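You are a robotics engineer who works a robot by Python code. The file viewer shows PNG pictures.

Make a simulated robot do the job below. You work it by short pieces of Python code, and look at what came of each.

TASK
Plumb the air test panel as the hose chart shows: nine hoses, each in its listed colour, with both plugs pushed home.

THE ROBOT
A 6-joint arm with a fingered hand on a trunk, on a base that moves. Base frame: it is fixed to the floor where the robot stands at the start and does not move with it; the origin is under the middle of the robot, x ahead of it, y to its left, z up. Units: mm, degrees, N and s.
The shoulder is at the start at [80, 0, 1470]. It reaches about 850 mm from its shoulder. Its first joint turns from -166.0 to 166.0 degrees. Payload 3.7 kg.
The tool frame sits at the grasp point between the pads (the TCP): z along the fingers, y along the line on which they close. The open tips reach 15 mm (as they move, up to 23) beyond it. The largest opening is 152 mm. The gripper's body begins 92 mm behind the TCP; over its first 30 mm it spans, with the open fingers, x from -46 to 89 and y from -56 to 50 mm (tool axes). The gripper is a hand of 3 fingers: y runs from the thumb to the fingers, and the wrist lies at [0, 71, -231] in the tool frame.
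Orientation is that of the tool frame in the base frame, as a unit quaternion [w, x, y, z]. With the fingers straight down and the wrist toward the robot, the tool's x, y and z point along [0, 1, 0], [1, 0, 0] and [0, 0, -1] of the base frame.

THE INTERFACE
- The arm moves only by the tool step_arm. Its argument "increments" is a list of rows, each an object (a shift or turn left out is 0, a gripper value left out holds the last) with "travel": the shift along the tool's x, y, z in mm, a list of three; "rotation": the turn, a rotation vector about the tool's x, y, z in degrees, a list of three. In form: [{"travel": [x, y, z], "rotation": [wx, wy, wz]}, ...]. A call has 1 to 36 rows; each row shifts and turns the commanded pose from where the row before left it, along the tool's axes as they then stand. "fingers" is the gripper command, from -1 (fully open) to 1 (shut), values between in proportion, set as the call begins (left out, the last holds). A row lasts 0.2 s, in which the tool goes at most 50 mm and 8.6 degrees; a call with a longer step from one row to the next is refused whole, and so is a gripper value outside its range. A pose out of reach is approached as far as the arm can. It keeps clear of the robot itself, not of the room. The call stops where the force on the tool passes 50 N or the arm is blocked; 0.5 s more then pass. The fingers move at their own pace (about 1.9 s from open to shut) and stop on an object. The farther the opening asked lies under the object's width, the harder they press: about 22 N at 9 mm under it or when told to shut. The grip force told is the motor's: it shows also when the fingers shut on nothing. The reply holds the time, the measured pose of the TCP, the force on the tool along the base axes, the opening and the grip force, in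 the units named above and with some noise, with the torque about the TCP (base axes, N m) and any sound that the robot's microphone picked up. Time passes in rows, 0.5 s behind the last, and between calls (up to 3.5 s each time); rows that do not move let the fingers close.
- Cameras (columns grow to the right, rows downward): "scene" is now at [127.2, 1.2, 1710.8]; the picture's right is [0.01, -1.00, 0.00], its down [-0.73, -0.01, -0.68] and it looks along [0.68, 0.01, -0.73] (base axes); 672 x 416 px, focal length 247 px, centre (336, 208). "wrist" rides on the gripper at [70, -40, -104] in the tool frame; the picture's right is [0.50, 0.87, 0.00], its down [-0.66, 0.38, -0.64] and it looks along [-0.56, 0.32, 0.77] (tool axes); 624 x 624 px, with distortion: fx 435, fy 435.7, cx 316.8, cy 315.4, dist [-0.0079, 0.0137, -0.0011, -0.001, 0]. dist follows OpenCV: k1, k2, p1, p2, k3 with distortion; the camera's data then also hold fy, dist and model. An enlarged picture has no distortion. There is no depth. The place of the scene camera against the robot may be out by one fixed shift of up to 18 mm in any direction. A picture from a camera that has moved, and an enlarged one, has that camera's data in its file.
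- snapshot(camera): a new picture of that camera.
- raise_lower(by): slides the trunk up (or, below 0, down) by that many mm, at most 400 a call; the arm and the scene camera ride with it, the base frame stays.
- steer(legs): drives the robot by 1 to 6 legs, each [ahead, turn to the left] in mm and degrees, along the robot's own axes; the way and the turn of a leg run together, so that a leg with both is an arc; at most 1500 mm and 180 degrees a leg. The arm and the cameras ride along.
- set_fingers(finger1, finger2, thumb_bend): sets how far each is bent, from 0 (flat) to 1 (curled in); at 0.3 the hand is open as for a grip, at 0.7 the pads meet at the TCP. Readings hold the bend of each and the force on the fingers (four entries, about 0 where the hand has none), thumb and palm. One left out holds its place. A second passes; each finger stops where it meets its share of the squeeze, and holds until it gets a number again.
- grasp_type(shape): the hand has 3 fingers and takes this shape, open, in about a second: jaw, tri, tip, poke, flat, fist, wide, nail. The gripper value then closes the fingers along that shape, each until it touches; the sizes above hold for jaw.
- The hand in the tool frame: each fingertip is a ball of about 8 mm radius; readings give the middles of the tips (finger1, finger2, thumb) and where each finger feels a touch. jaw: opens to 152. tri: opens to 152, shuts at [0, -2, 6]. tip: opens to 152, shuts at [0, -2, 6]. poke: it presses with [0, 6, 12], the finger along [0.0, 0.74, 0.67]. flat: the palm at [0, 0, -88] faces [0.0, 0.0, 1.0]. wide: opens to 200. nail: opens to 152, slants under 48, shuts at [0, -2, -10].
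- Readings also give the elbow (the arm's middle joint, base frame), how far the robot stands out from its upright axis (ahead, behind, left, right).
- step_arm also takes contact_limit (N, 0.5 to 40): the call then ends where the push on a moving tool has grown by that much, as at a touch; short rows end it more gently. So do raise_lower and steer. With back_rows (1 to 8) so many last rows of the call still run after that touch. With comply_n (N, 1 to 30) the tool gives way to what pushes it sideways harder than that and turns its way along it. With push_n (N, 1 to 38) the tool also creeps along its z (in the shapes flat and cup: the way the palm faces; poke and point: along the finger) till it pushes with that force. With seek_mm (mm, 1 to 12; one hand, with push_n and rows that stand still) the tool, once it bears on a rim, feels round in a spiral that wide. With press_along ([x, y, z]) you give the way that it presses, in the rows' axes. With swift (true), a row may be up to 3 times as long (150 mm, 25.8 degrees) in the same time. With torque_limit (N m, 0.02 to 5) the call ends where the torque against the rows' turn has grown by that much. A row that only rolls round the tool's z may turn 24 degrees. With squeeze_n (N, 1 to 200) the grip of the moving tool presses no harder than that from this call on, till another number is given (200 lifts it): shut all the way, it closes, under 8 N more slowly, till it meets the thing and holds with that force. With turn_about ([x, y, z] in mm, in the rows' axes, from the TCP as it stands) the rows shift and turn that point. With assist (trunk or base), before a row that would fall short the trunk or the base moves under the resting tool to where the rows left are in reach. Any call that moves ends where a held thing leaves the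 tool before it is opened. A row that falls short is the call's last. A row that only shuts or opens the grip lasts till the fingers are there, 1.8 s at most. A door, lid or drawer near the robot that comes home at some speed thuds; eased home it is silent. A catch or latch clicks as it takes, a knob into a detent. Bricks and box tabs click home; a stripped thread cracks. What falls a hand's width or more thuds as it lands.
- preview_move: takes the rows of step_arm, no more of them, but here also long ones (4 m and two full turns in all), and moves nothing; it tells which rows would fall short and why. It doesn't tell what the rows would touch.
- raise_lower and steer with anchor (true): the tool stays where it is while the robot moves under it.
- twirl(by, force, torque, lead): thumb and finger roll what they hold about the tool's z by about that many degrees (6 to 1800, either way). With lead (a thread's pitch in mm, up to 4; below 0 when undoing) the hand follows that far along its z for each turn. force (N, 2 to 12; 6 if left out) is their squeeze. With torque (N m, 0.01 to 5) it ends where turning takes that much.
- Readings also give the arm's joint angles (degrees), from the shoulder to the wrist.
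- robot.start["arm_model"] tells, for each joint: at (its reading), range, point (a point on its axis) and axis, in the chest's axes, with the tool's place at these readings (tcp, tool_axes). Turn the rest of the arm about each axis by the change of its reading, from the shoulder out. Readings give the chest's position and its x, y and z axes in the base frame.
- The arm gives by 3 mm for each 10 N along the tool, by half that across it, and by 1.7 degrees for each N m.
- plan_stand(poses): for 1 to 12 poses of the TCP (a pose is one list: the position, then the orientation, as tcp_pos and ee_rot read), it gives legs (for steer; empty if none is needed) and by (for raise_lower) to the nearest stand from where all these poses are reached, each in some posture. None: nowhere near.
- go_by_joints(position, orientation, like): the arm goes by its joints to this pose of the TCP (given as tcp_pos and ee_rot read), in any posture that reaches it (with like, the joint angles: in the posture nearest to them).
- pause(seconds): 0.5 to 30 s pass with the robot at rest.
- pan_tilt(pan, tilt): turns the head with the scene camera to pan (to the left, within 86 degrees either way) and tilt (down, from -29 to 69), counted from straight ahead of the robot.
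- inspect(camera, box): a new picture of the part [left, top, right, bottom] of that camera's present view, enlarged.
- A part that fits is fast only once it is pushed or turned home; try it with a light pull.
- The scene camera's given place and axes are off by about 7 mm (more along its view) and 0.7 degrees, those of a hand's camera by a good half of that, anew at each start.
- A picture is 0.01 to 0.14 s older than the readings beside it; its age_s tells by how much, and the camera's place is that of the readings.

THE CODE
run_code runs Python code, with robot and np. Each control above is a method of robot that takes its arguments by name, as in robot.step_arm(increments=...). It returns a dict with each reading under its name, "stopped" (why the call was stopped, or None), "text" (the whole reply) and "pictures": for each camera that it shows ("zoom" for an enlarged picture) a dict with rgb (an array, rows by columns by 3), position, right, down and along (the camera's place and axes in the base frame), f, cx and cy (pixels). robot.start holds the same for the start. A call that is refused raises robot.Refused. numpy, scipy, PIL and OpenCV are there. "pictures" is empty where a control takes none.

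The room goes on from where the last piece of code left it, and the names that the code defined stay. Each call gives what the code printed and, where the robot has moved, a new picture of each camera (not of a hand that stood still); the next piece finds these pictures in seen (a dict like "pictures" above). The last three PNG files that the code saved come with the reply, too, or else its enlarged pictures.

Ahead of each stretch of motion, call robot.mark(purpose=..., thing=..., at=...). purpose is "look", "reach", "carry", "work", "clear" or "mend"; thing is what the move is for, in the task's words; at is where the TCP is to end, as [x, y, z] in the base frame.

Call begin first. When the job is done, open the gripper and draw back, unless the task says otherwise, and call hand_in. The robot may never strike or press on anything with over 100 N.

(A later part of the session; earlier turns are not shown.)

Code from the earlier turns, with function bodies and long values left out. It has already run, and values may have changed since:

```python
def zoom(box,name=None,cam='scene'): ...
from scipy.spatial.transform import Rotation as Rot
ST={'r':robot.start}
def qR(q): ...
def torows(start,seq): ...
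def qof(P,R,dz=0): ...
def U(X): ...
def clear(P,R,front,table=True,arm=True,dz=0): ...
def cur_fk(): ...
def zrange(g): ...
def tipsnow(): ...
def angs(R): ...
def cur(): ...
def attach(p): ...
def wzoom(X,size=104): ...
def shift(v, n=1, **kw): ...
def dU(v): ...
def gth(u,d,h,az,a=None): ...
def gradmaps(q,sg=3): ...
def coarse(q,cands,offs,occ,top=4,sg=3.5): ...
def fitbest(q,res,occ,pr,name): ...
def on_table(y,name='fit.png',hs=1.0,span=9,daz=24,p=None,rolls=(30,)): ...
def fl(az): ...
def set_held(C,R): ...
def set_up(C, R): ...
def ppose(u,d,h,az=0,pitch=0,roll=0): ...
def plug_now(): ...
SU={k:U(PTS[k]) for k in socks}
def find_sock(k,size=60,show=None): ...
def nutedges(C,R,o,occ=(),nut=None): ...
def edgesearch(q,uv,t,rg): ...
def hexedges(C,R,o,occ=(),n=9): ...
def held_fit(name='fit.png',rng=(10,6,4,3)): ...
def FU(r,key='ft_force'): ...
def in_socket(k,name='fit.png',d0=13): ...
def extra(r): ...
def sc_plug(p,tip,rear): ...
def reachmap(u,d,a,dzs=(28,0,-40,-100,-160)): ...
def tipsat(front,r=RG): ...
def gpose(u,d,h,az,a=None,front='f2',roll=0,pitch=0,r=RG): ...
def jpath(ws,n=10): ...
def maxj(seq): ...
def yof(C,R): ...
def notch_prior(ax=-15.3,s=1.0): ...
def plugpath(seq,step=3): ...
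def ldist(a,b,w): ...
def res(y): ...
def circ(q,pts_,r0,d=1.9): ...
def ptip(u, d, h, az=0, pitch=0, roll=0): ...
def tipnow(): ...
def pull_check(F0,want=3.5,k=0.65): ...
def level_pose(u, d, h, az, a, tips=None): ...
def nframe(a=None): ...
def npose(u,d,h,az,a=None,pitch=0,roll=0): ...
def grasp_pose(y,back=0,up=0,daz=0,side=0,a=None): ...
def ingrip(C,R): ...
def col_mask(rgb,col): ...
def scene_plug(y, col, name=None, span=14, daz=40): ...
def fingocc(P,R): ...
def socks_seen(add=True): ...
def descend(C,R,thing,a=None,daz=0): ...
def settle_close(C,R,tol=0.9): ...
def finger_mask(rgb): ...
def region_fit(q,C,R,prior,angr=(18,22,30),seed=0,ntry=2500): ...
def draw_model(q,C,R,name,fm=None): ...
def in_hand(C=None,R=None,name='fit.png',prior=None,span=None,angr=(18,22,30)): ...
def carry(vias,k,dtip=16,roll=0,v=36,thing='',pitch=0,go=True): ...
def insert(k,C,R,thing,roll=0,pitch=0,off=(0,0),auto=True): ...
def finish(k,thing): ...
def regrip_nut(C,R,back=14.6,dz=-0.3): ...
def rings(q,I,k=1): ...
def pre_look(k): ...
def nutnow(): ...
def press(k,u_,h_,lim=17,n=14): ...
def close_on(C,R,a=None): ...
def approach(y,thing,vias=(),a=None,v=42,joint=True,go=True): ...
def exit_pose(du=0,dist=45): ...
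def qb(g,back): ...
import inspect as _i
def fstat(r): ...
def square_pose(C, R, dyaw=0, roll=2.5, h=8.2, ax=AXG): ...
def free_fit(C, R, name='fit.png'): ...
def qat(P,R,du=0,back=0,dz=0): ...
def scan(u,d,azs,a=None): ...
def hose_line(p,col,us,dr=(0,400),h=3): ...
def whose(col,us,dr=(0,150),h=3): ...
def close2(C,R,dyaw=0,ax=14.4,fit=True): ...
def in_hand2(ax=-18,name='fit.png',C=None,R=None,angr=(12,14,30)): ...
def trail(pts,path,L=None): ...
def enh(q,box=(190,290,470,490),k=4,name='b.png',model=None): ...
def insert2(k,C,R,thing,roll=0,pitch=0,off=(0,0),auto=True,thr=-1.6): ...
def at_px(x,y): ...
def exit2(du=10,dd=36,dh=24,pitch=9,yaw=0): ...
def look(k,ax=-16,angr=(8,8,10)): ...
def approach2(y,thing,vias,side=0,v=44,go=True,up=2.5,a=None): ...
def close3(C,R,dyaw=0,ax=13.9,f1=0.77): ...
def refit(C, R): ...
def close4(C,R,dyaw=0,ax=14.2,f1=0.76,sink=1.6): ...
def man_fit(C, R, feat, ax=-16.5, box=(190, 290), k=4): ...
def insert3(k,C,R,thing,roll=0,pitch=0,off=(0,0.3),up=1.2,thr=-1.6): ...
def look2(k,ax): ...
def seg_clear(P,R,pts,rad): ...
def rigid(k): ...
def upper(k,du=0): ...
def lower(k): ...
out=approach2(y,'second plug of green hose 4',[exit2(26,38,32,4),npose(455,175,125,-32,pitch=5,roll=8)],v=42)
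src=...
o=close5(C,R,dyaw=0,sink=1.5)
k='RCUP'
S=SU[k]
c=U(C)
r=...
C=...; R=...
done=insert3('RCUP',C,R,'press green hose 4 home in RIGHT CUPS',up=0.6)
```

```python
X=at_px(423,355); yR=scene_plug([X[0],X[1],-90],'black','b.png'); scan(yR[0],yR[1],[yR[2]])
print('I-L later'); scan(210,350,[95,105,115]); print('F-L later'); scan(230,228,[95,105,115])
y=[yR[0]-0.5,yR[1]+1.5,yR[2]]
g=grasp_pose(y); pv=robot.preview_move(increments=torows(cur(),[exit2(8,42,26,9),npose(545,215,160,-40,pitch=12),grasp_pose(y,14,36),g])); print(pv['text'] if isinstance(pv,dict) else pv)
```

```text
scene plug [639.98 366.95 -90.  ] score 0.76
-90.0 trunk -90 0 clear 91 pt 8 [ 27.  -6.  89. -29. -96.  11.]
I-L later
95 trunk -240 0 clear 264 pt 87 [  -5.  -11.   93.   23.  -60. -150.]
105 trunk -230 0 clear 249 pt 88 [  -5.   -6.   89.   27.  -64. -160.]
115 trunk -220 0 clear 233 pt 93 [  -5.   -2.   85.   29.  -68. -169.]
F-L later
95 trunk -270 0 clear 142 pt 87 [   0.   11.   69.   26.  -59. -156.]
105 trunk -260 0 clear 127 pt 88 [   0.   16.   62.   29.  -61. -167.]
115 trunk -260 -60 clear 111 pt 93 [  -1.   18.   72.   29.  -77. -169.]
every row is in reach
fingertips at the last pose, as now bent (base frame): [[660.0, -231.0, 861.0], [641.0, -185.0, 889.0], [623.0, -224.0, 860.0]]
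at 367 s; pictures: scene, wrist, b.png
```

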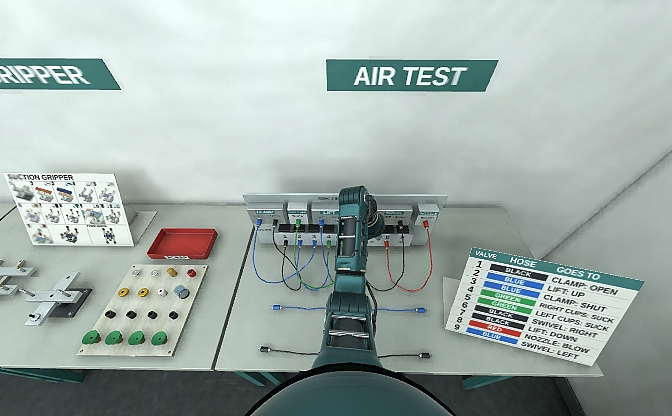

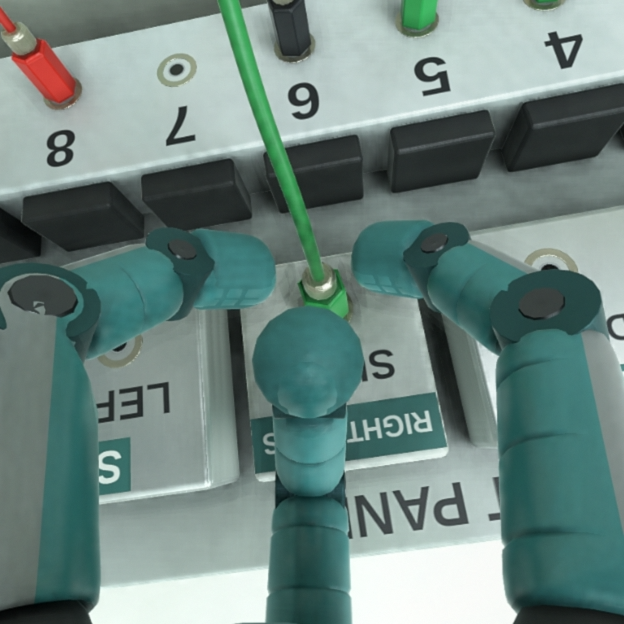

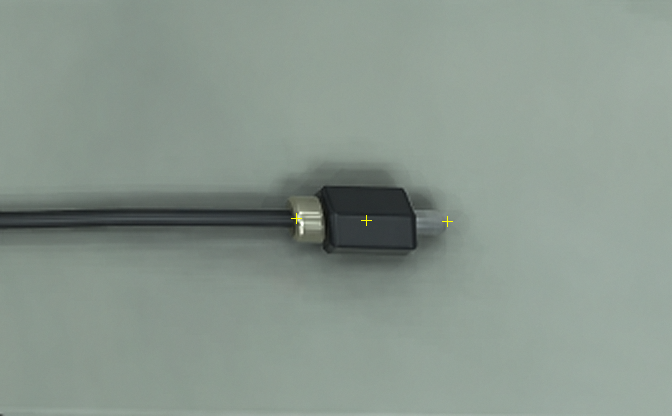

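```python
out=approach2(y,'right plug of black hose 7',[exit2(8,42,24,11),npose(545,215,155,-38,pitch=16)],v=44)
if out:
    C,R=out
    if abs(angs(R)[0]-y[2])<6 and np.hypot(*(U(C)[:2]-y[:2]))<5:
        o=close5(C,R,dyaw=0,sink=1.4)
        if o: C,R=o
```

```text
rows 15 margin 10.9 qmin [   5.  -11.   89.  -37. -104.  -57.] qmax [ 27.  28. 114. -26. -85.  12.] maxstep 12.5
clear panel 25.4 (pt 8) table 2.6
[[453, 39, 212], [480, 93, 208], [523, 159, 173], [556, 227, 151], [583, 265, 115], [602, 311, 84], [612, 362, 57], [624, 371, 20]]
[-0.24 -0.15  0.3 ] [0.1, 0.0, 0.0, 0.0, 0.1, 0.1] [[617.8, 352.3, 11.3], [616.9, 389.3, 11.3]]
plug [638.21 367.69   8.36] [-90.41   0.04  30.38] inliers 0.95 score 0.81
in grip: centre [16.19  2.53 -5.05] yaw -0.5 pitch 0.1 roll 30.4  tips along axis [-20.6, -21.1] radial [15.5, 22.0]
half [16.2, 9.0, 5.4] [-0.1, -13.6, -1.6]
trim [ 1.78 -2.1  -5.76] [ 27.  -6.  89. -29. -95.  12.] clear 93
[-0.1   0.02  1.2 ] [1.5, 0.0, 0.0, 0.0, 0.1, 0.0] tips [[-16.5, 15.0, -1.6], [-17.4, -14.1, 1.4]]
[-0.7   0.05  2.05] [11.2, 0.0, 0.0, 0.1, 11.9, 0.1] [0.67, 1.0, 0.68] [12.3  7.1  5.3] [ 0.2 -8.6  0.6] diff [12.1 15.7  4.7] [[623.2, 356.1, 8.0], [624.0, 376.3, 10.2]]
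tips apart 20.4
  region [(np.float64(5.271), [3.0, 5.0, 9.0]), (np.float64(5.273), [-1.0, -0.0, 7.0]), (np.float64(5.273), [3.0, 5.0, 8.0]), (np.float64(5.292), [3.0, 4.0, 3.0])]
  region pose [639.85 363.38   9.63] [-77.72   4.91  35.38] tip [659.81 359.03  11.38]
  edge pose   [639.76 363.43   9.76] [-77.3    4.85  35.45] tip [659.68 358.94  11.49] inl 0.64
in grip: centre [15.01  3.63  1.97] yaw 13.5 pitch 4.9 roll 35.0  tips along axis [-14.6, -18.1] radial [10.8, 9.3]
pinch mid in plug frame [-16.37   1.12   0.08]
at 374 s; pictures: scene, wrist, fit.png, b.png
```

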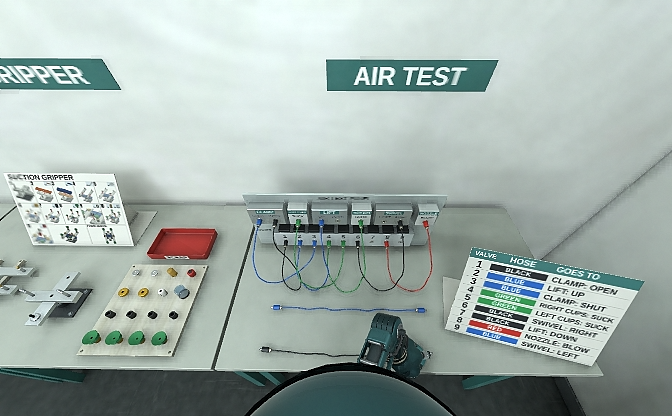

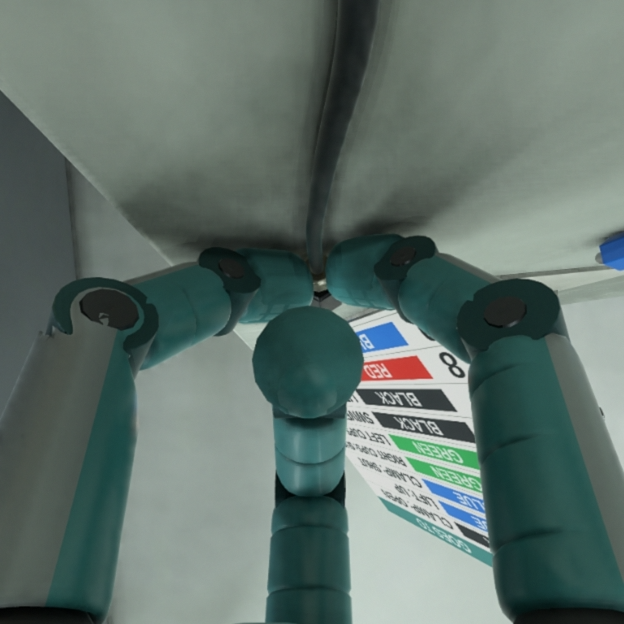

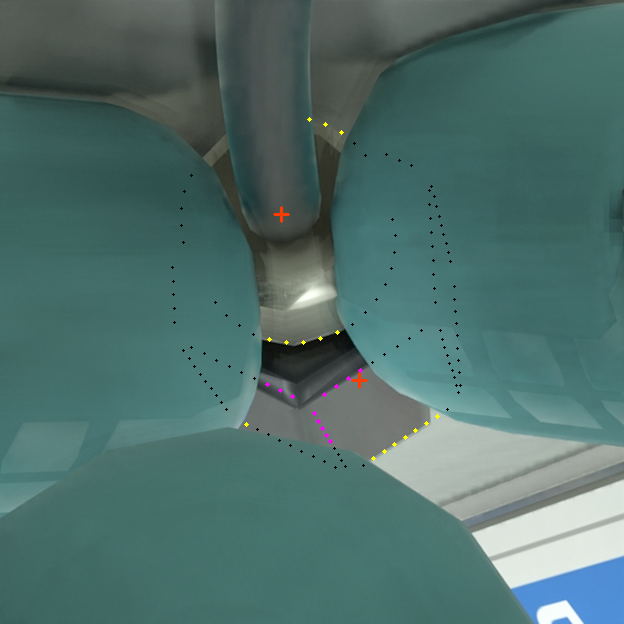

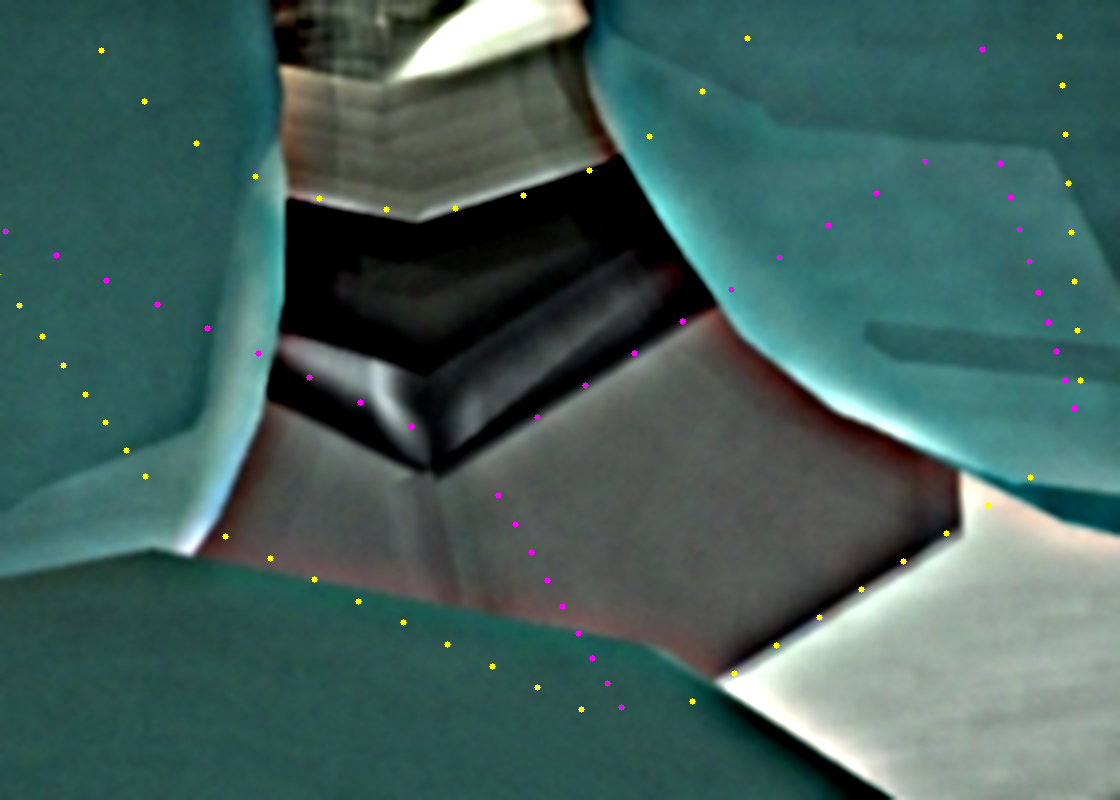

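```python
C,R=man_fit(C,R,{'near':[(433,478)],'ridge':[(463,603)],'nearR':[(718,308)],'nearL':[(268,400)],'far':[(718,680)],'farv':[(963,533)]},ax=-16.5)
set_held(C,R); set_up(C,R); S=SU['V7']
for ro in(0,6,12,18):
    g=ptip(S[0],-8.3,S[2],roll=ro)
    print(ro,'RCUP',seg_clear(*g,upper('RCUP',10),2.5),'SWR',seg_clear(*g,upper('SWR',0),2.5),'V8',seg_clear(*g,lower('V8'),2.5)[0],'panel',round(clear(*g,'f2')[0][0],1),qof(*g).round())
p=zoom([225,185,485,385],'s.png')
```

```text
manual [640.04 364.61  10.34] [-81.47   7.44  36.71] rms 0.35
in grip: centre [15.31  2.45  2.56] yaw 9.3 pitch 7.5 roll 36.3  tips along axis [-15.5, -17.5] radial [11.0, 9.4]
0 RCUP (np.float64(6.1), 23, [451.0, 92.0, 138.0]) SWR (np.float64(20.8), 51, [583.0, 84.0, 154.0]) V8 15.7 panel 13.9 [ 11.  30.  58. -25. -74. -51.]
6 RCUP (np.float64(11.1), 22, [452.0, 94.0, 133.0]) SWR (np.float64(11.4), 68, [583.0, 78.0, 166.0]) V8 12.9 panel 13.3 [ 14.  31.  56. -18. -74. -55.]
12 RCUP (np.float64(15.0), 22, [452.0, 94.0, 133.0]) SWR (np.float64(1.2), 68, [583.0, 80.0, 162.0]) V8 10.2 panel 12.5 [ 17.  32.  54. -12. -73. -58.]
18 RCUP (np.float64(18.7), 21, [452.0, 94.0, 133.0]) SWR (np.float64(-7.5), 68, [583.0, 82.0, 158.0]) V8 6.9 panel 11.8 [ 20.  34.  49.  -5. -72. -61.]
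at 374 s; pictures: s.png
```

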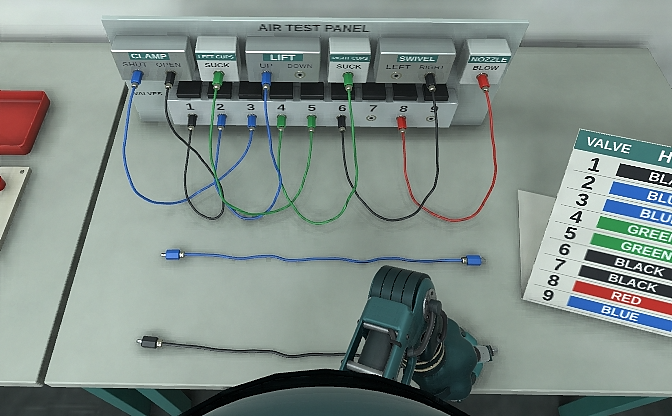

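```python
k='V7'; c=U(C)
vias=[ppose(c[0]-22,c[1]-10,68,-68,7),ppose(535,235,105,-22,5,4),ptip(S[0]+8,110,92,-2,2,7),ptip(S[0]+1,38,S[2]+1,0,0,7)]
r=carry(vias,k,dtip=17,roll=7,thing='black hose 7 to valve 7',v=36)
if r is not None: C,R=look2(k,-16.5)
```

```text
rows 17 margin 14.7 qmin [  16.  -13.   66.  -31. -100.  -62.] qmax [ 27.  25. 114. -16. -77.   9.] maxstep 10.4
clear panel 37.6 (pt 8) table 8.4
[[636, 363, 21, -79, 7], [606, 336, 74, -61, 6], [572, 286, 89, -42, 5], [537, 235, 103, -23, 5], [511, 141, 93, -4, 2], [501, 49, 77, 0, 0]]
t 377.5 stop None tcp [977.3, -182.0, 935.6] F [0.3, -0.5, 0.0] M [0.05, -0.02, 0.01] bend [0.67, 1.0, 0.68] ff [10.9, 0.1, 0.0, 0.0, 11.3, 0.0]
   tips [[12.3, 7.1, 5.3], [19.4, -10.9, -46.9], [0.3, -8.1, -0.2]] q [15.6, 25.2, 0.0, 65.8, -16.7, -76.8, -57.7] chest [413.2, 75.2, 1476.4] base [408.9, 78.1, -12.2]
   ! touch: [[10.3, 3.1, 7.2], -, [5.0, -5.9, 9.3]]
held [499.9   37.65  77.32] [ 0.35  0.22 43.65] socket [500.4   1.9  76.7]
at 378 s; pictures: scene, wrist, b.png, a.png
```

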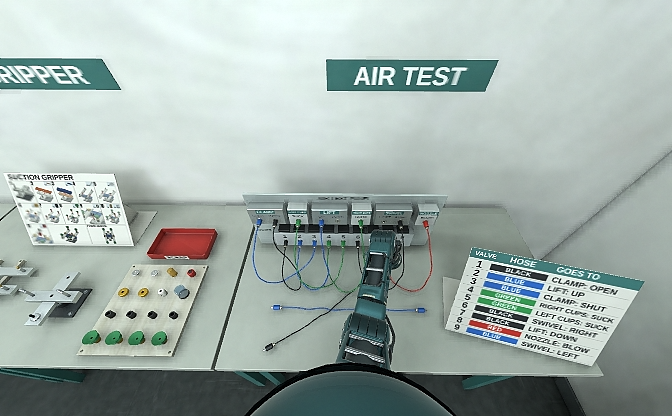

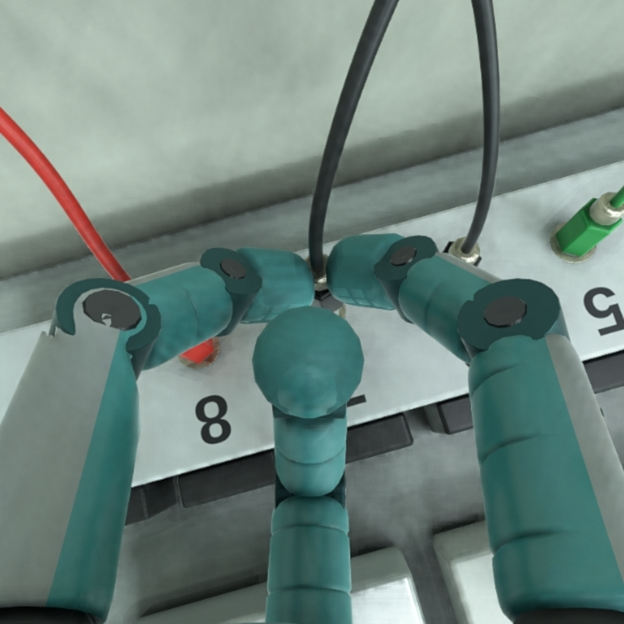

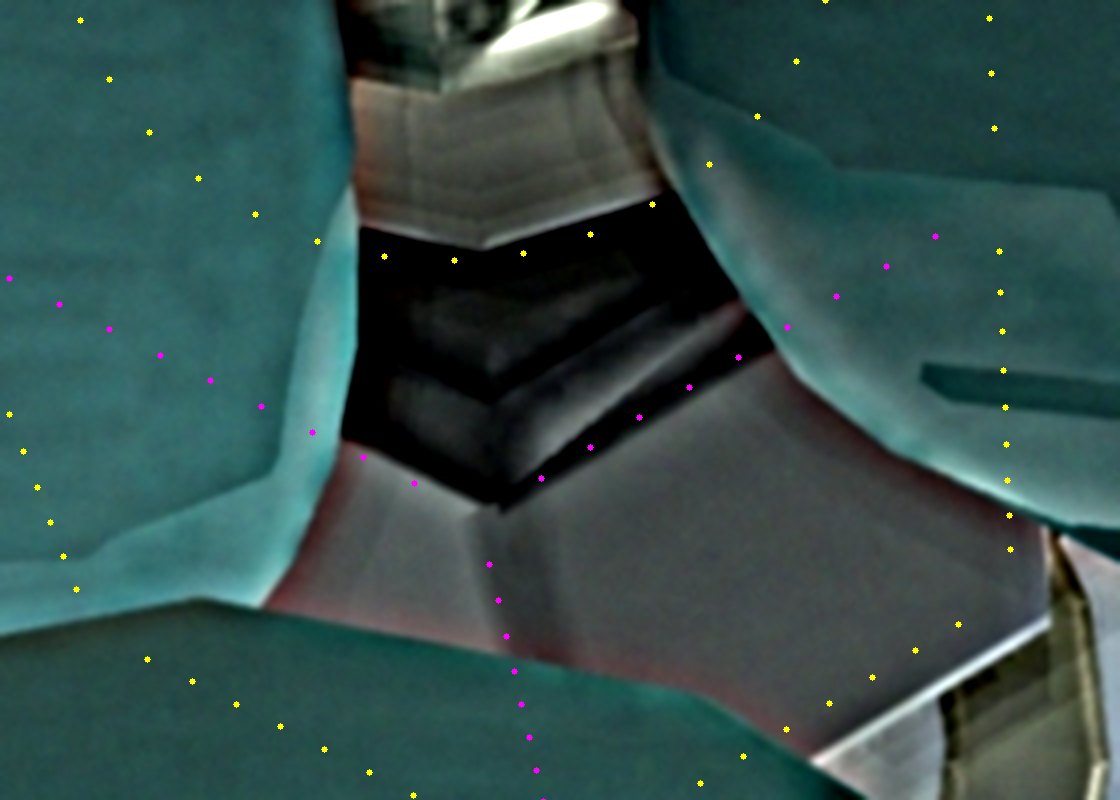

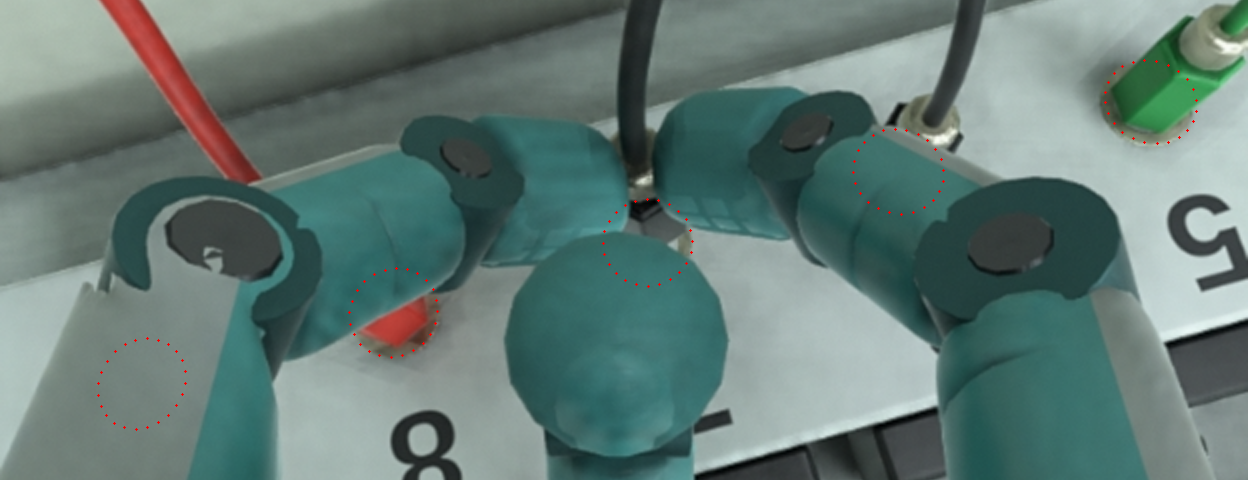

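```python
C,R=man_fit(C,R,{'near':[(500,513)],'ridge':[(537,660)],'nearR':[(775,350)],'nearL':[(342,440)],'far':[(812,760)],'farv':[(1050,620)]},ax=-16.5)
SU['V7']=np.array([500.5,1.9,76.5])
done=insert3('V7',C,R,'press black hose 7 home in valve 7',off=(0,0.6),up=1.2)
print(done)
if done: finish('V7','black hose 7 in valve 7')
```

```text
manual [499.57  37.75  77.72] [ 0.59  2.62 43.73] rms 0.30
in grip: centre [15.11  2.8   2.91] yaw 9.9 pitch 9.9 roll 36.3  tips along axis [-15.4, -17.7] radial [10.7, 9.6]
end clearance 10.9 [ 14.  33.  53. -18. -75. -55.]
rows 11 margin 37.2 qmin [ 14.  27.  54. -18. -78. -57.] qmax [ 15.  33.  64. -17. -76. -55.] maxstep 2.2
STOPPED stopped in row 11: the force on the tool changed by as much as was asked; the commanded pose now lies on the row's line, as far along as the tool got
fed: F [0.07 0.29 0.6 ] tip [500.14  -1.97  75.27] socket [500.5   1.9  76.5] None
nut [499.95  34.03  75.54] corr 0.5 2.2
STOPPED stopped in row 14: the force on the tool changed by as much as was asked; the commanded pose now lies on the row's line, as far along as the tool got
pressed: F [0.12 5.1  2.1 ] nut [500.77  27.02  76.26] heard snap ff [13.8, 0.1, 0.0, 0.0, 12.9, 0.0]
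True
pull [ 0.2  -2.49  2.03] ff [12.6, 0.0, 0.1, 0.0, 11.6, 0.1] tips [[490.0, 28.6, 76.1], [510.0, 30.6, 77.0]] None
[[18.2, 10.9, 6.2], [19.4, -10.9, -46.9], [-0.6, -19.4, -1.4]] None
in socket [500.8   11.58  75.49] [ 0.38  2.34 45.63] inl 0.82 sc 0.64 pin at face [ 0.24  0.01 -0.61]
at 386 s; pictures: scene, wrist, a.png
```

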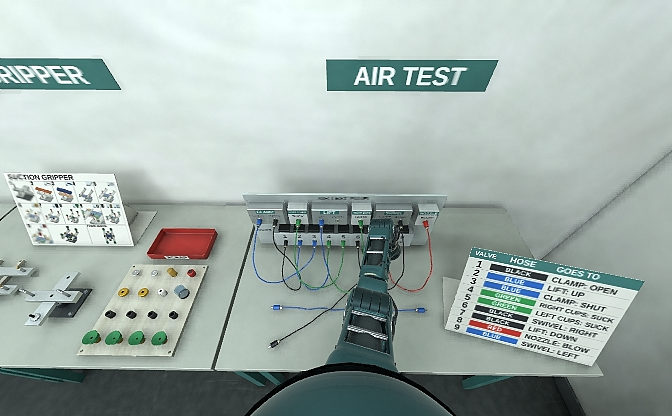

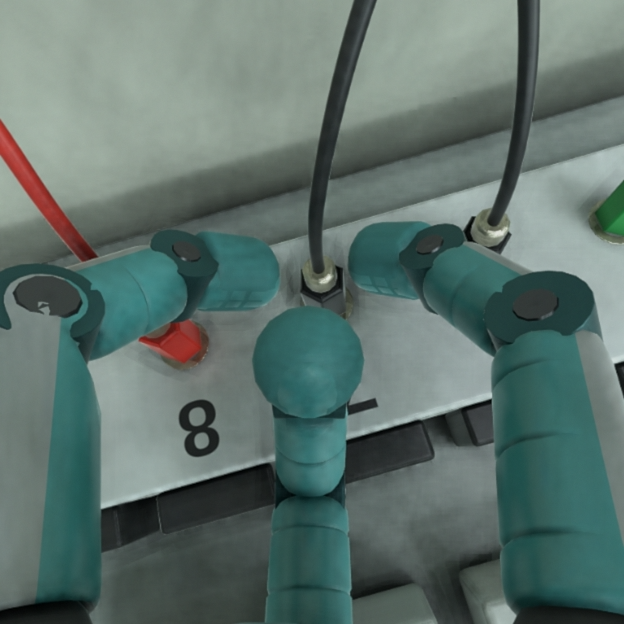

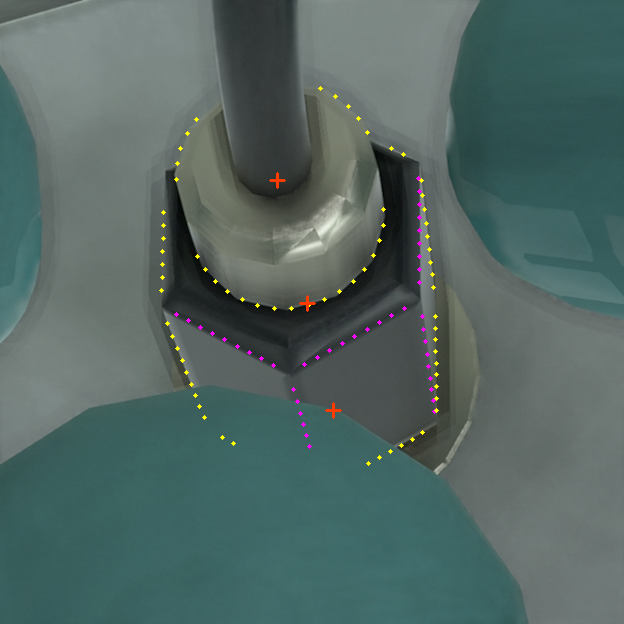

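```python
X=at_px(274,344); yI=scene_plug([X[0],X[1],120],'black','b.png'); scan(yI[0],yI[1],[yI[2]+4,yI[2],yI[2]-5,yI[2]-10])
p=zoom([225,185,485,385],'s.png')
```

```text
scene plug [172.13 342.21 124.  ] score 0.88
128.0 trunk -220 -40 clear 208 pt 93 [ -14.    5.   86.   29.  -78. -169.]
124.0 trunk -230 -10 clear 213 pt 93 [ -13.    4.   81.   29.  -70. -169.]
119.0 trunk -230 0 clear 220 pt 93 [ -13.    2.   80.   28.  -66. -166.]
114.0 trunk -240 0 clear 227 pt 93 [ -12.    0.   83.   27.  -65. -161.]
at 386 s; pictures: b.png, s.png
```

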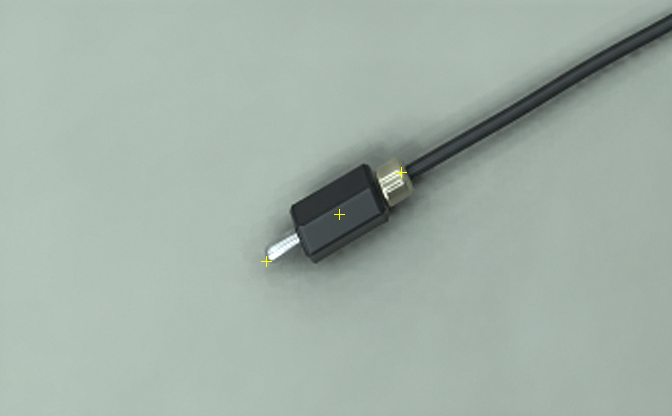

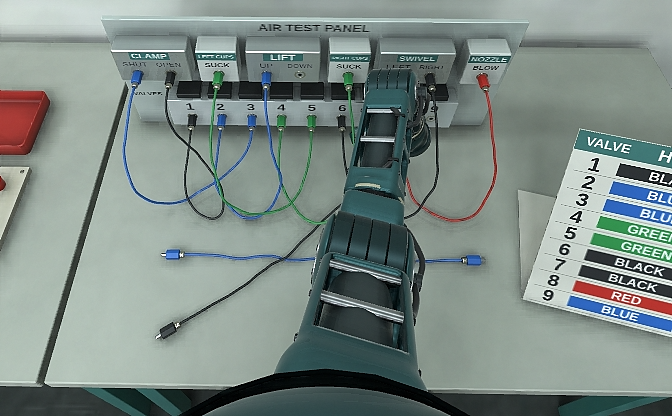

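```python
f,l=fl(yI[2]); f2_,l2_=fl(119); c=np.array([yI[0]+1,yI[1]-0.3,8])-f*20+f2_*20
y=[c[0],c[1],119]
out=approach2(y,'second plug of black hose 7',[exit2(4,55,28,4),npose(450,215,135,22,pitch=6),npose(290,285,105,85,pitch=3)],v=44)
if out:
    C,R=out
    if abs(angs(R)[0]-yI[2])<6 and np.hypot(*(U(C)[:2]-yI[:2]))<5:
        o=close5(C,R,dyaw=119.5-angs(R)[0],sink=1.4,ax=14.6)
        if o: C,R=o
```

```text
rows 21 margin 5.9 qmin [ -12.   -8.   61.  -17.  -84. -166.] qmax [ 28.  29. 115.  28. -67. -57.] maxstep 15.2
clear panel 28.6 (pt 8) table 2.6
[[506, 43, 89], [499, 105, 108], [474, 163, 119], [443, 215, 140], [395, 226, 129], [353, 242, 121], [317, 262, 115], [286, 283, 110], [242, 298, 83], [200, 322, 57], [185, 331, 20]]
[0.13 0.59 0.4 ] [0.1, 0.0, 0.0, 0.0, 0.1, 0.0] [[198.4, 345.7, 10.5], [180.5, 314.8, 10.4]]
plug [171.64 341.29   7.95] [120.97   0.01  30.25] inliers 0.94 score 0.81
in grip: centre [17.16  0.22 -4.26] yaw 1.9 pitch 0.0 roll 30.0  tips along axis [-20.7, -21.3] radial [17.8, 18.3]
half [15.6, 9.0, 6.0] [-0.6, -14.2, -0.5]
trim [-2.62  0.58 -4.71] [ -13.    3.   79.   28.  -66. -166.] clear 216
[ 0.32 -0.38  1.8 ] [0.9, 0.1, 0.0, 0.0, 0.1, 0.0] tips [[-17.6, 14.0, -0.8], [-17.7, -15.0, 1.1]]
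[ 0.04 -0.23  0.78] [10.1, 0.0, 0.0, 0.0, 10.9, 0.0] [0.68, 1.0, 0.67] [11.3  7.6  5.1] [ -0.2 -10.    0.9] diff [11.5 17.6  4.2] [[190.9, 342.4, 8.9], [180.0, 323.9, 9.5]]
tips apart 21.4
  region [(np.float64(5.716), [9.0, -9.0, 15.0]), (np.float64(5.718), [9.0, -7.0, 16.0]), (np.float64(5.719), [9.0, -6.0, 18.0]), (np.float64(5.726), [9.0, -8.0, 19.0])]
  region pose [173.74 343.07  12.66] [132.44  20.22  42.51] tip [159.54 356.06  19.75]
  edge pose   [173.2  342.98  12.98] [130.37  19.93  37.51] tip [158.51 355.46  19.97] inl 0.63
in grip: centre [14.78  2.49  5.14] yaw 11.0 pitch 19.7 roll 36.9  tips along axis [-14.4, -17.7] radial [11.0, 10.5]
pinch mid in plug frame [-16.05   1.44   1.15]
at 393 s; pictures: scene, wrist, fit.png, b.png
```

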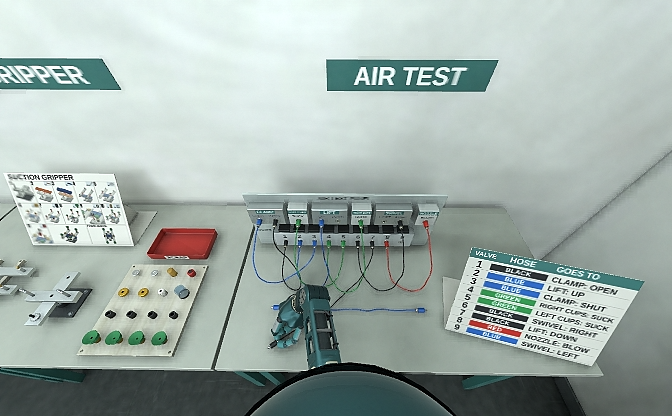

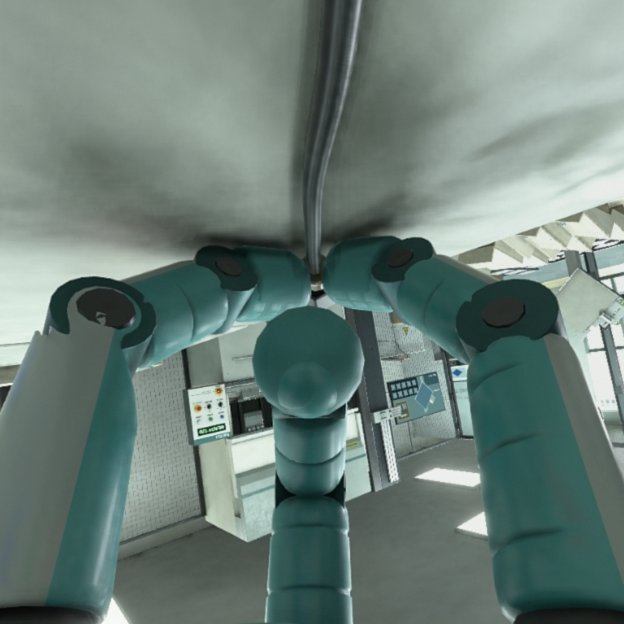

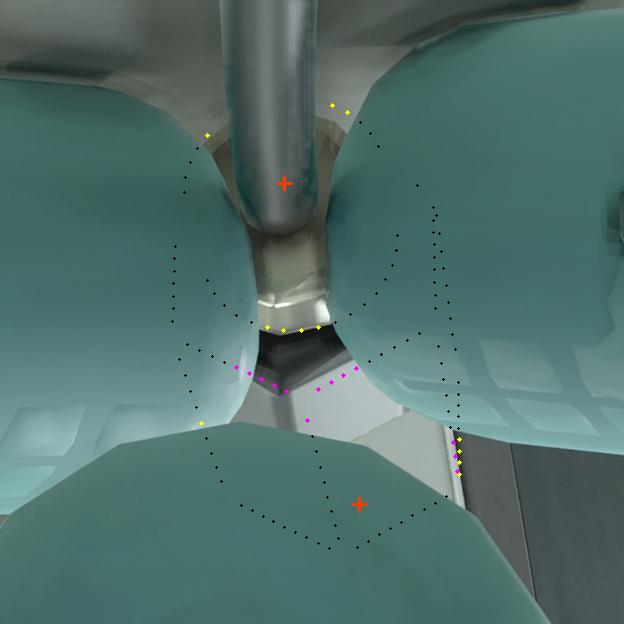

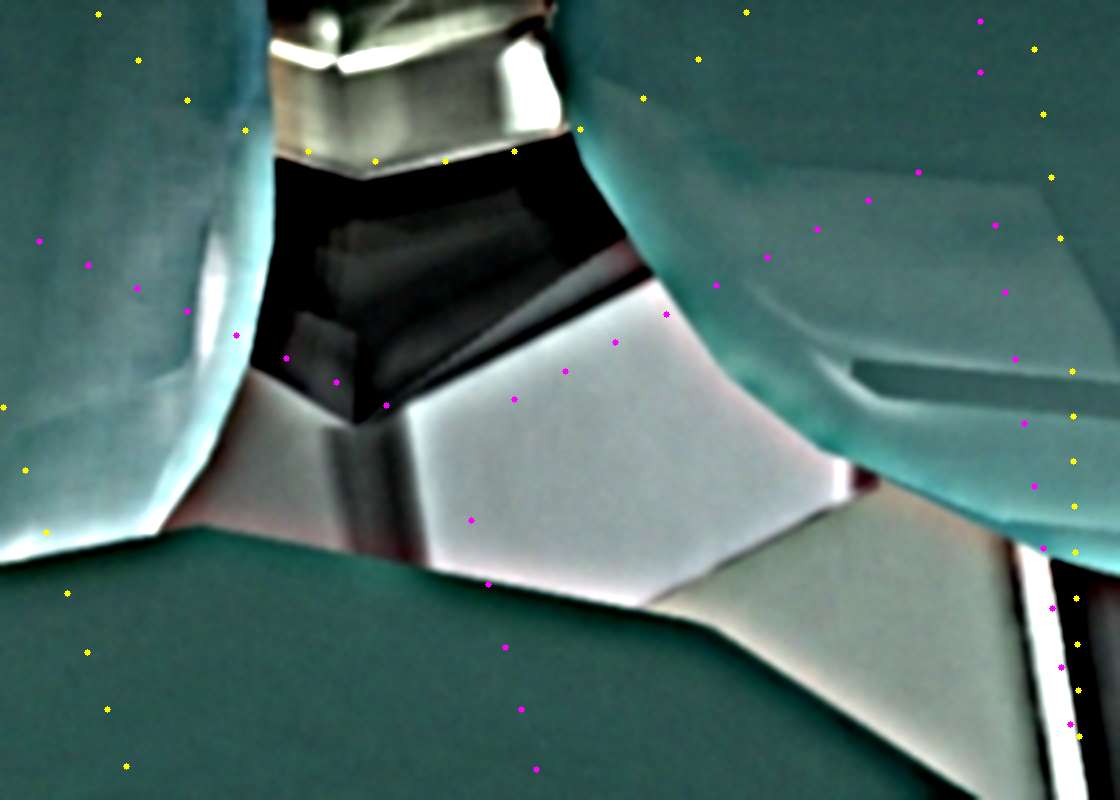

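```python
P,Rt=cur(); c_,G=nframe(); R0=Rt@G@Rot.from_euler('ZYX',[7,-5,41],degrees=True).as_matrix(); C0=P+Rt@np.mean(tipsnow(),axis=0)+R0[:,0]*16.5
C,R=man_fit(C0,R0,{'near':[(358,427)],'ridge':[(385,558)],'nearR':[(655,275)],'nearL':[(250,368)],'far':[(650,603)],'farv':[(880,486)]},ax=-16.5)
set_held(C,R); set_up(C,R)
k='DOWN'; S=SU[k]; c=U(C)
vias=[ppose(c[0]+30,c[1]-22,70,115,6),ppose(290,235,135,60,10),ptip(360,125,185,14,14),ptip(S[0],45,S[2],0,3)]
r=carry(vias,k,dtip=17,thing='black hose 7 to LIFT DOWN',v=38)
if r is not None: C,R=look2(k,-16.5)
```

```text
manual [172.04 342.12   9.57] [127.29   6.02  40.58] rms 0.39
in grip: centre [  9.51 -13.92   0.96] yaw -37.5 pitch -2.6 roll -11.8  tips along axis [-23.2, -9.9] radial [13.2, 3.6]
unreachable rows [0, 1, 2, 3, 4, 5, 6, 7, 8, 9, 10, 11, 12, 13]
clear panel 22.7 (pt 98) table -69.4
[[178, 338, 22, 125, 6], [215, 307, 80, 106, 7], [247, 275, 104, 86, 8], [280, 244, 128, 66, 10], [312, 206, 149, 46, 11], [345, 167, 169, 26, 13], [367, 105, 190, 7, 9], [369, 38, 202, 0, 0]]
at 393 s; pictures: none, as the robot has not moved
```

```python
am=robot.start['arm_model']; print(am.keys() if isinstance(am,dict) else am); print(am['tool_axes'])
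for cand in (np.array(am['tool_axes'],float),np.array(am['tool_axes'],float).T):
    R0=cand; Pf,Rf=cur_fk(); print(np.degrees(Rot.from_matrix(Rf.T@qR(ST['r']['ee_rot'])).magnitude()),Pf-ST['r']['tcp_pos'])
```

```text
dict_keys(['at', 'range', 'point', 'axis', 'slides', 'tcp', 'tool_axes'])
[[0.0005, 1.0, -0.0002], [1.0, -0.0005, 0.0], [0.0, -0.0002, -1.0]]
0.1864650512872064 [ 1.09 -0.46  0.07]
0.17684479635815822 [ 1.09 -0.46  0.07]
at 393 s; pictures: none, as the robot has not moved
```

```python
print(qof(*cur()).round(1),ST['r']['joint angles'])
def nominal(roll,ax):
    P,Rt=cur(); c_,G=nframe(); Rn=Rt@G@Rot.from_euler('ZYX',[7,-5,roll],degrees=True).as_matrix(); return P+Rt@np.mean(tipsnow(),axis=0)-Rn[:,0]*ax,Rn
C,R=man_fit(*nominal(41,-16.5),{'near':[(358,427)],'ridge':[(385,558)],'nearR':[(655,275)],'nearL':[(250,368)],'far':[(650,603)],'farv':[(880,486)]},ax=-16.5)
set_held(C,R); set_up(C,R)
k='DOWN'; S=SU[k]; c=U(C)
vias=[ppose(c[0]+30,c[1]-22,70,115,6),ppose(290,235,135,60,10),ptip(360,125,185,14,14),ptip(S[0],45,S[2],0,3)]
r=carry(vias,k,dtip=17,thing='black hose 7 to LIFT DOWN',v=38)
if r is not None: C,R=look2(k,-16.5)
```

```text
[ -12.6    3.3   78.6   28.5  -66.6 -166.5] [-12.6, 3.3, 0.0, 78.6, 28.5, -66.6, -166.5]
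manual [171.64 342.44   9.5 ] [127.35   6.04  40.63] rms 0.36
in grip: centre [15.87  1.22  1.67] yaw 7.9 pitch 5.9 roll 40.0  tips along axis [-15.3, -17.8] radial [11.7, 9.8]
rows 22 margin 8.1 qmin [ -11.   -9.   83.  -28. -107. -164.] qmax [  9.  24. 121.  28. -69. -51.] maxstep 8.9
clear panel 38.8 (pt 8) table 9.9
[[178, 338, 22, 125, 6], [215, 307, 80, 106, 7], [246, 276, 104, 86, 8], [280, 244, 128, 66, 10], [312, 206, 149, 46, 11], [345, 167, 169, 26, 13], [367, 105, 190, 7, 9], [369, 37, 202, 0, 0]]
t 398.2 stop None tcp [1006.7, -51.4, 1060.5] F [-0.3, 0.3, -0.5] M [-0.05, 0.01, 0.0] bend [0.68, 1.0, 0.67] ff [9.9, 0.0, 0.0, 0.0, 10.0, 0.1]
   tips [[11.3, 7.6, 5.1], [19.4, -10.9, -46.9], [-0.3, -8.7, 0.9]] q [-5.2, 24.0, 0.0, 94.3, -28.0, -106.5, -50.6] chest [412.3, 75.2, 1476.2] base [408.9, 78.1, -12.2]
   ! touch: [[8.9, 1.1, 7.3], -, [5.4, -6.7, 9.8]]
held [368.28  38.23 201.72] [-0.25  0.22 40.72] socket [368.59   1.9  201.95]
at 398 s; pictures: scene, wrist, b.png, a.png
```

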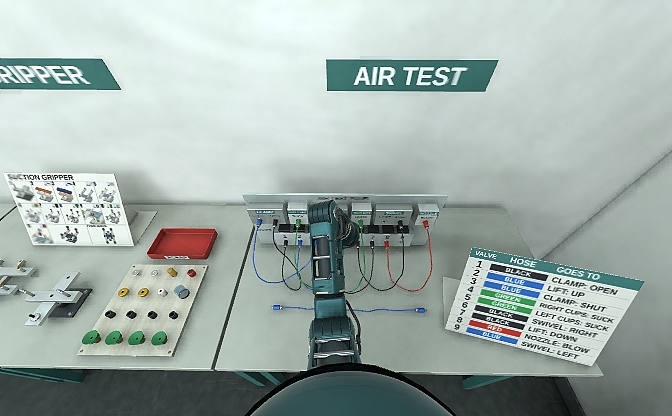

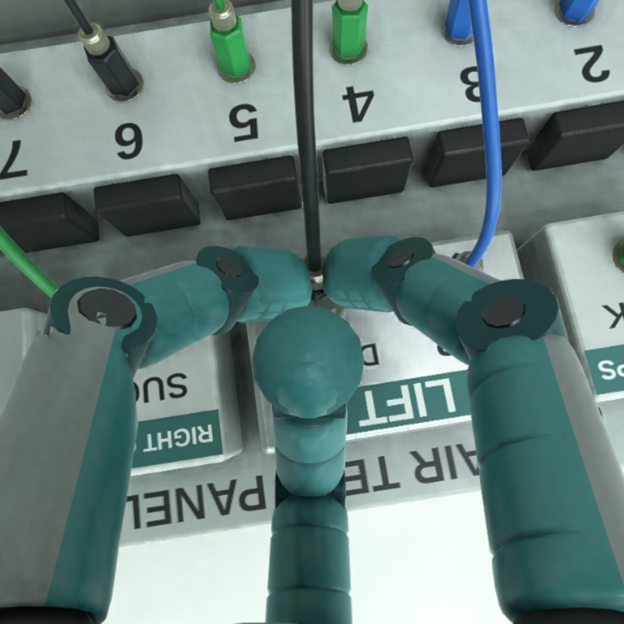

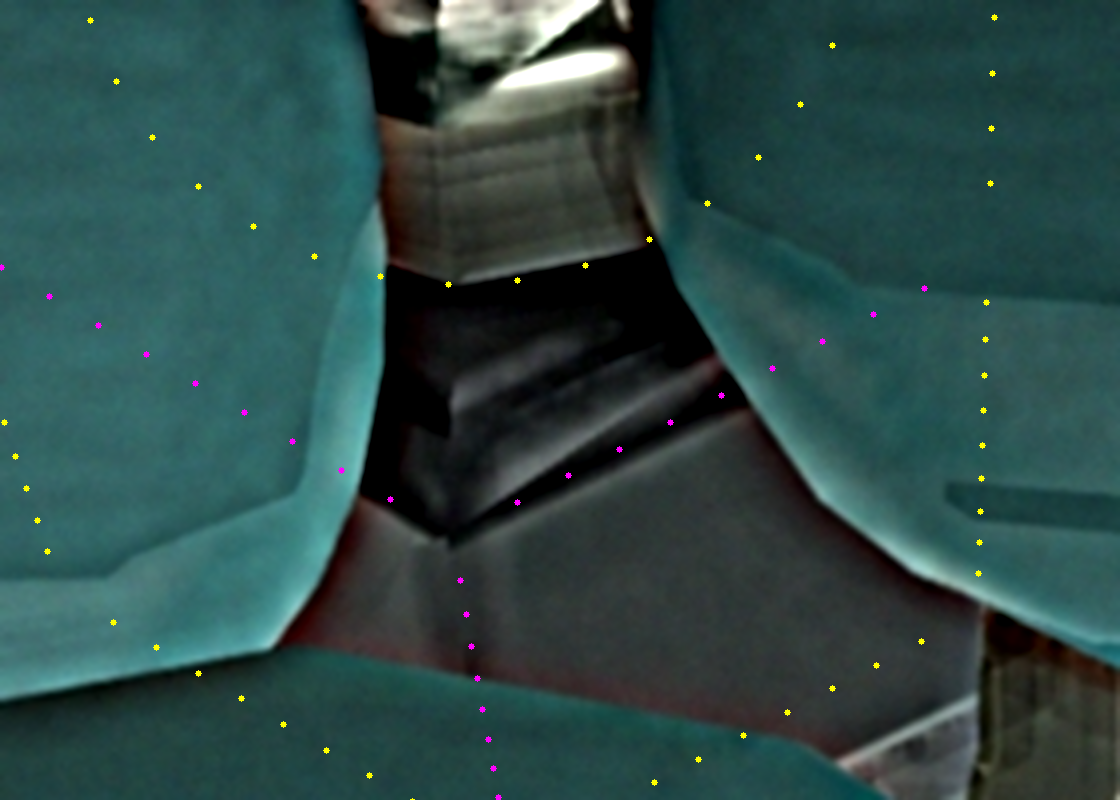

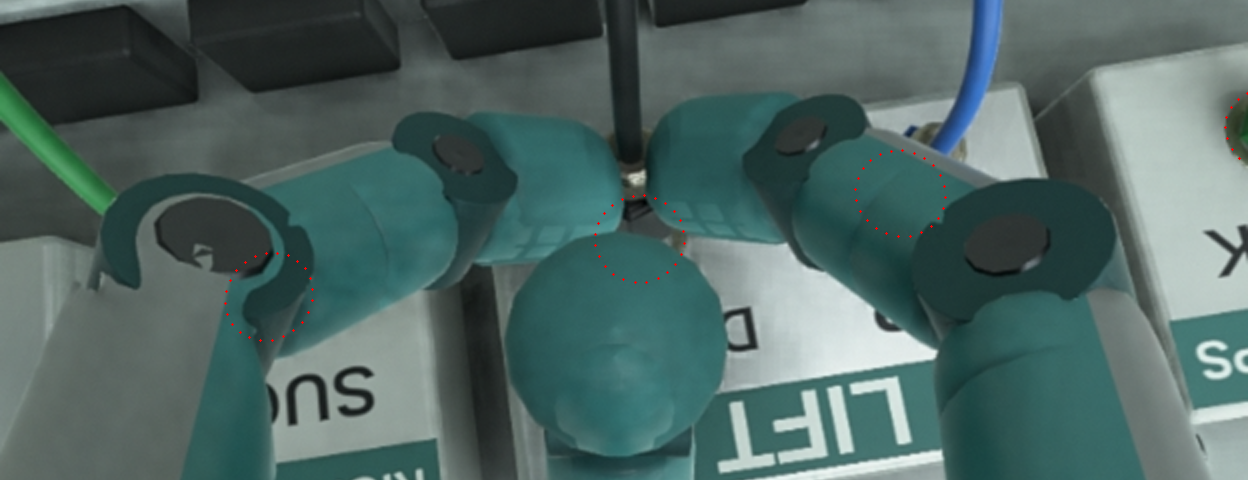

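```python
C,R=man_fit(C,R,{'near':[(448,549)],'ridge':[(472,678)],'nearR':[(752,407)],'nearL':[(360,495)],'far':[(838,765)],'farv':[(978,697)]},ax=-16.5)
SU['DOWN']=np.array([368.4,1.9,201.4])
done=insert3('DOWN',C,R,'press black hose 7 home in LIFT DOWN',up=0.6)
print(done)
if done: finish('DOWN','black hose 7 in LIFT DOWN')
```

```text
manual [368.21  37.84 202.4 ] [-0.86  3.74 42.44] rms 0.35
in grip: centre [16.17  1.35  2.38] yaw 7.3 pitch 9.4 roll 41.8  tips along axis [-15.8, -17.3] radial [11.5, 9.4]
end clearance 10.1 [  -5.   31.   84.  -27. -106.  -52.]
rows 12 margin 7.1 qmin [  -5.   25.   84.  -28. -108.  -53.] qmax [  -5.   31.   93.  -27. -106.  -51.] maxstep 1.5
STOPPED stopped in row 12: the force on the tool changed by as much as was asked; the commanded pose now lies on the row's line, as far along as the tool got
fed: F [-0.1   0.94  0.  ] tip [369.34  -1.97 202.17] socket [368.4   1.9 201.4] None
nut [369.48  34.02 202.41] corr -1.1 -0.4
STOPPED stopped in row 14: the force on the tool changed by as much as was asked; the commanded pose now lies on the row's line, as far along as the tool got
pressed: F [-0.12  5.87  0.8 ] nut [369.09  25.74 202.83] heard snap ff [12.4, 0.0, 0.0, 0.0, 10.3, 0.0]
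True
pull [ 0.12 -1.21 -0.59] ff [10.1, 0.0, 0.1, 0.0, 9.8, 0.0] tips [[357.7, 29.5, 203.8], [378.5, 28.9, 205.0]] None
[[19.4, 11.0, 5.8], [19.4, -10.9, -46.9], [0.3, -19.4, 0.2]] None
in socket [368.24  12.93 201.71] [ 0.62  0.25 42.93] inl 0.89 sc 0.65 pin at face [-0.28  0.    0.36]
at 407 s; pictures: scene, wrist, a.png
```

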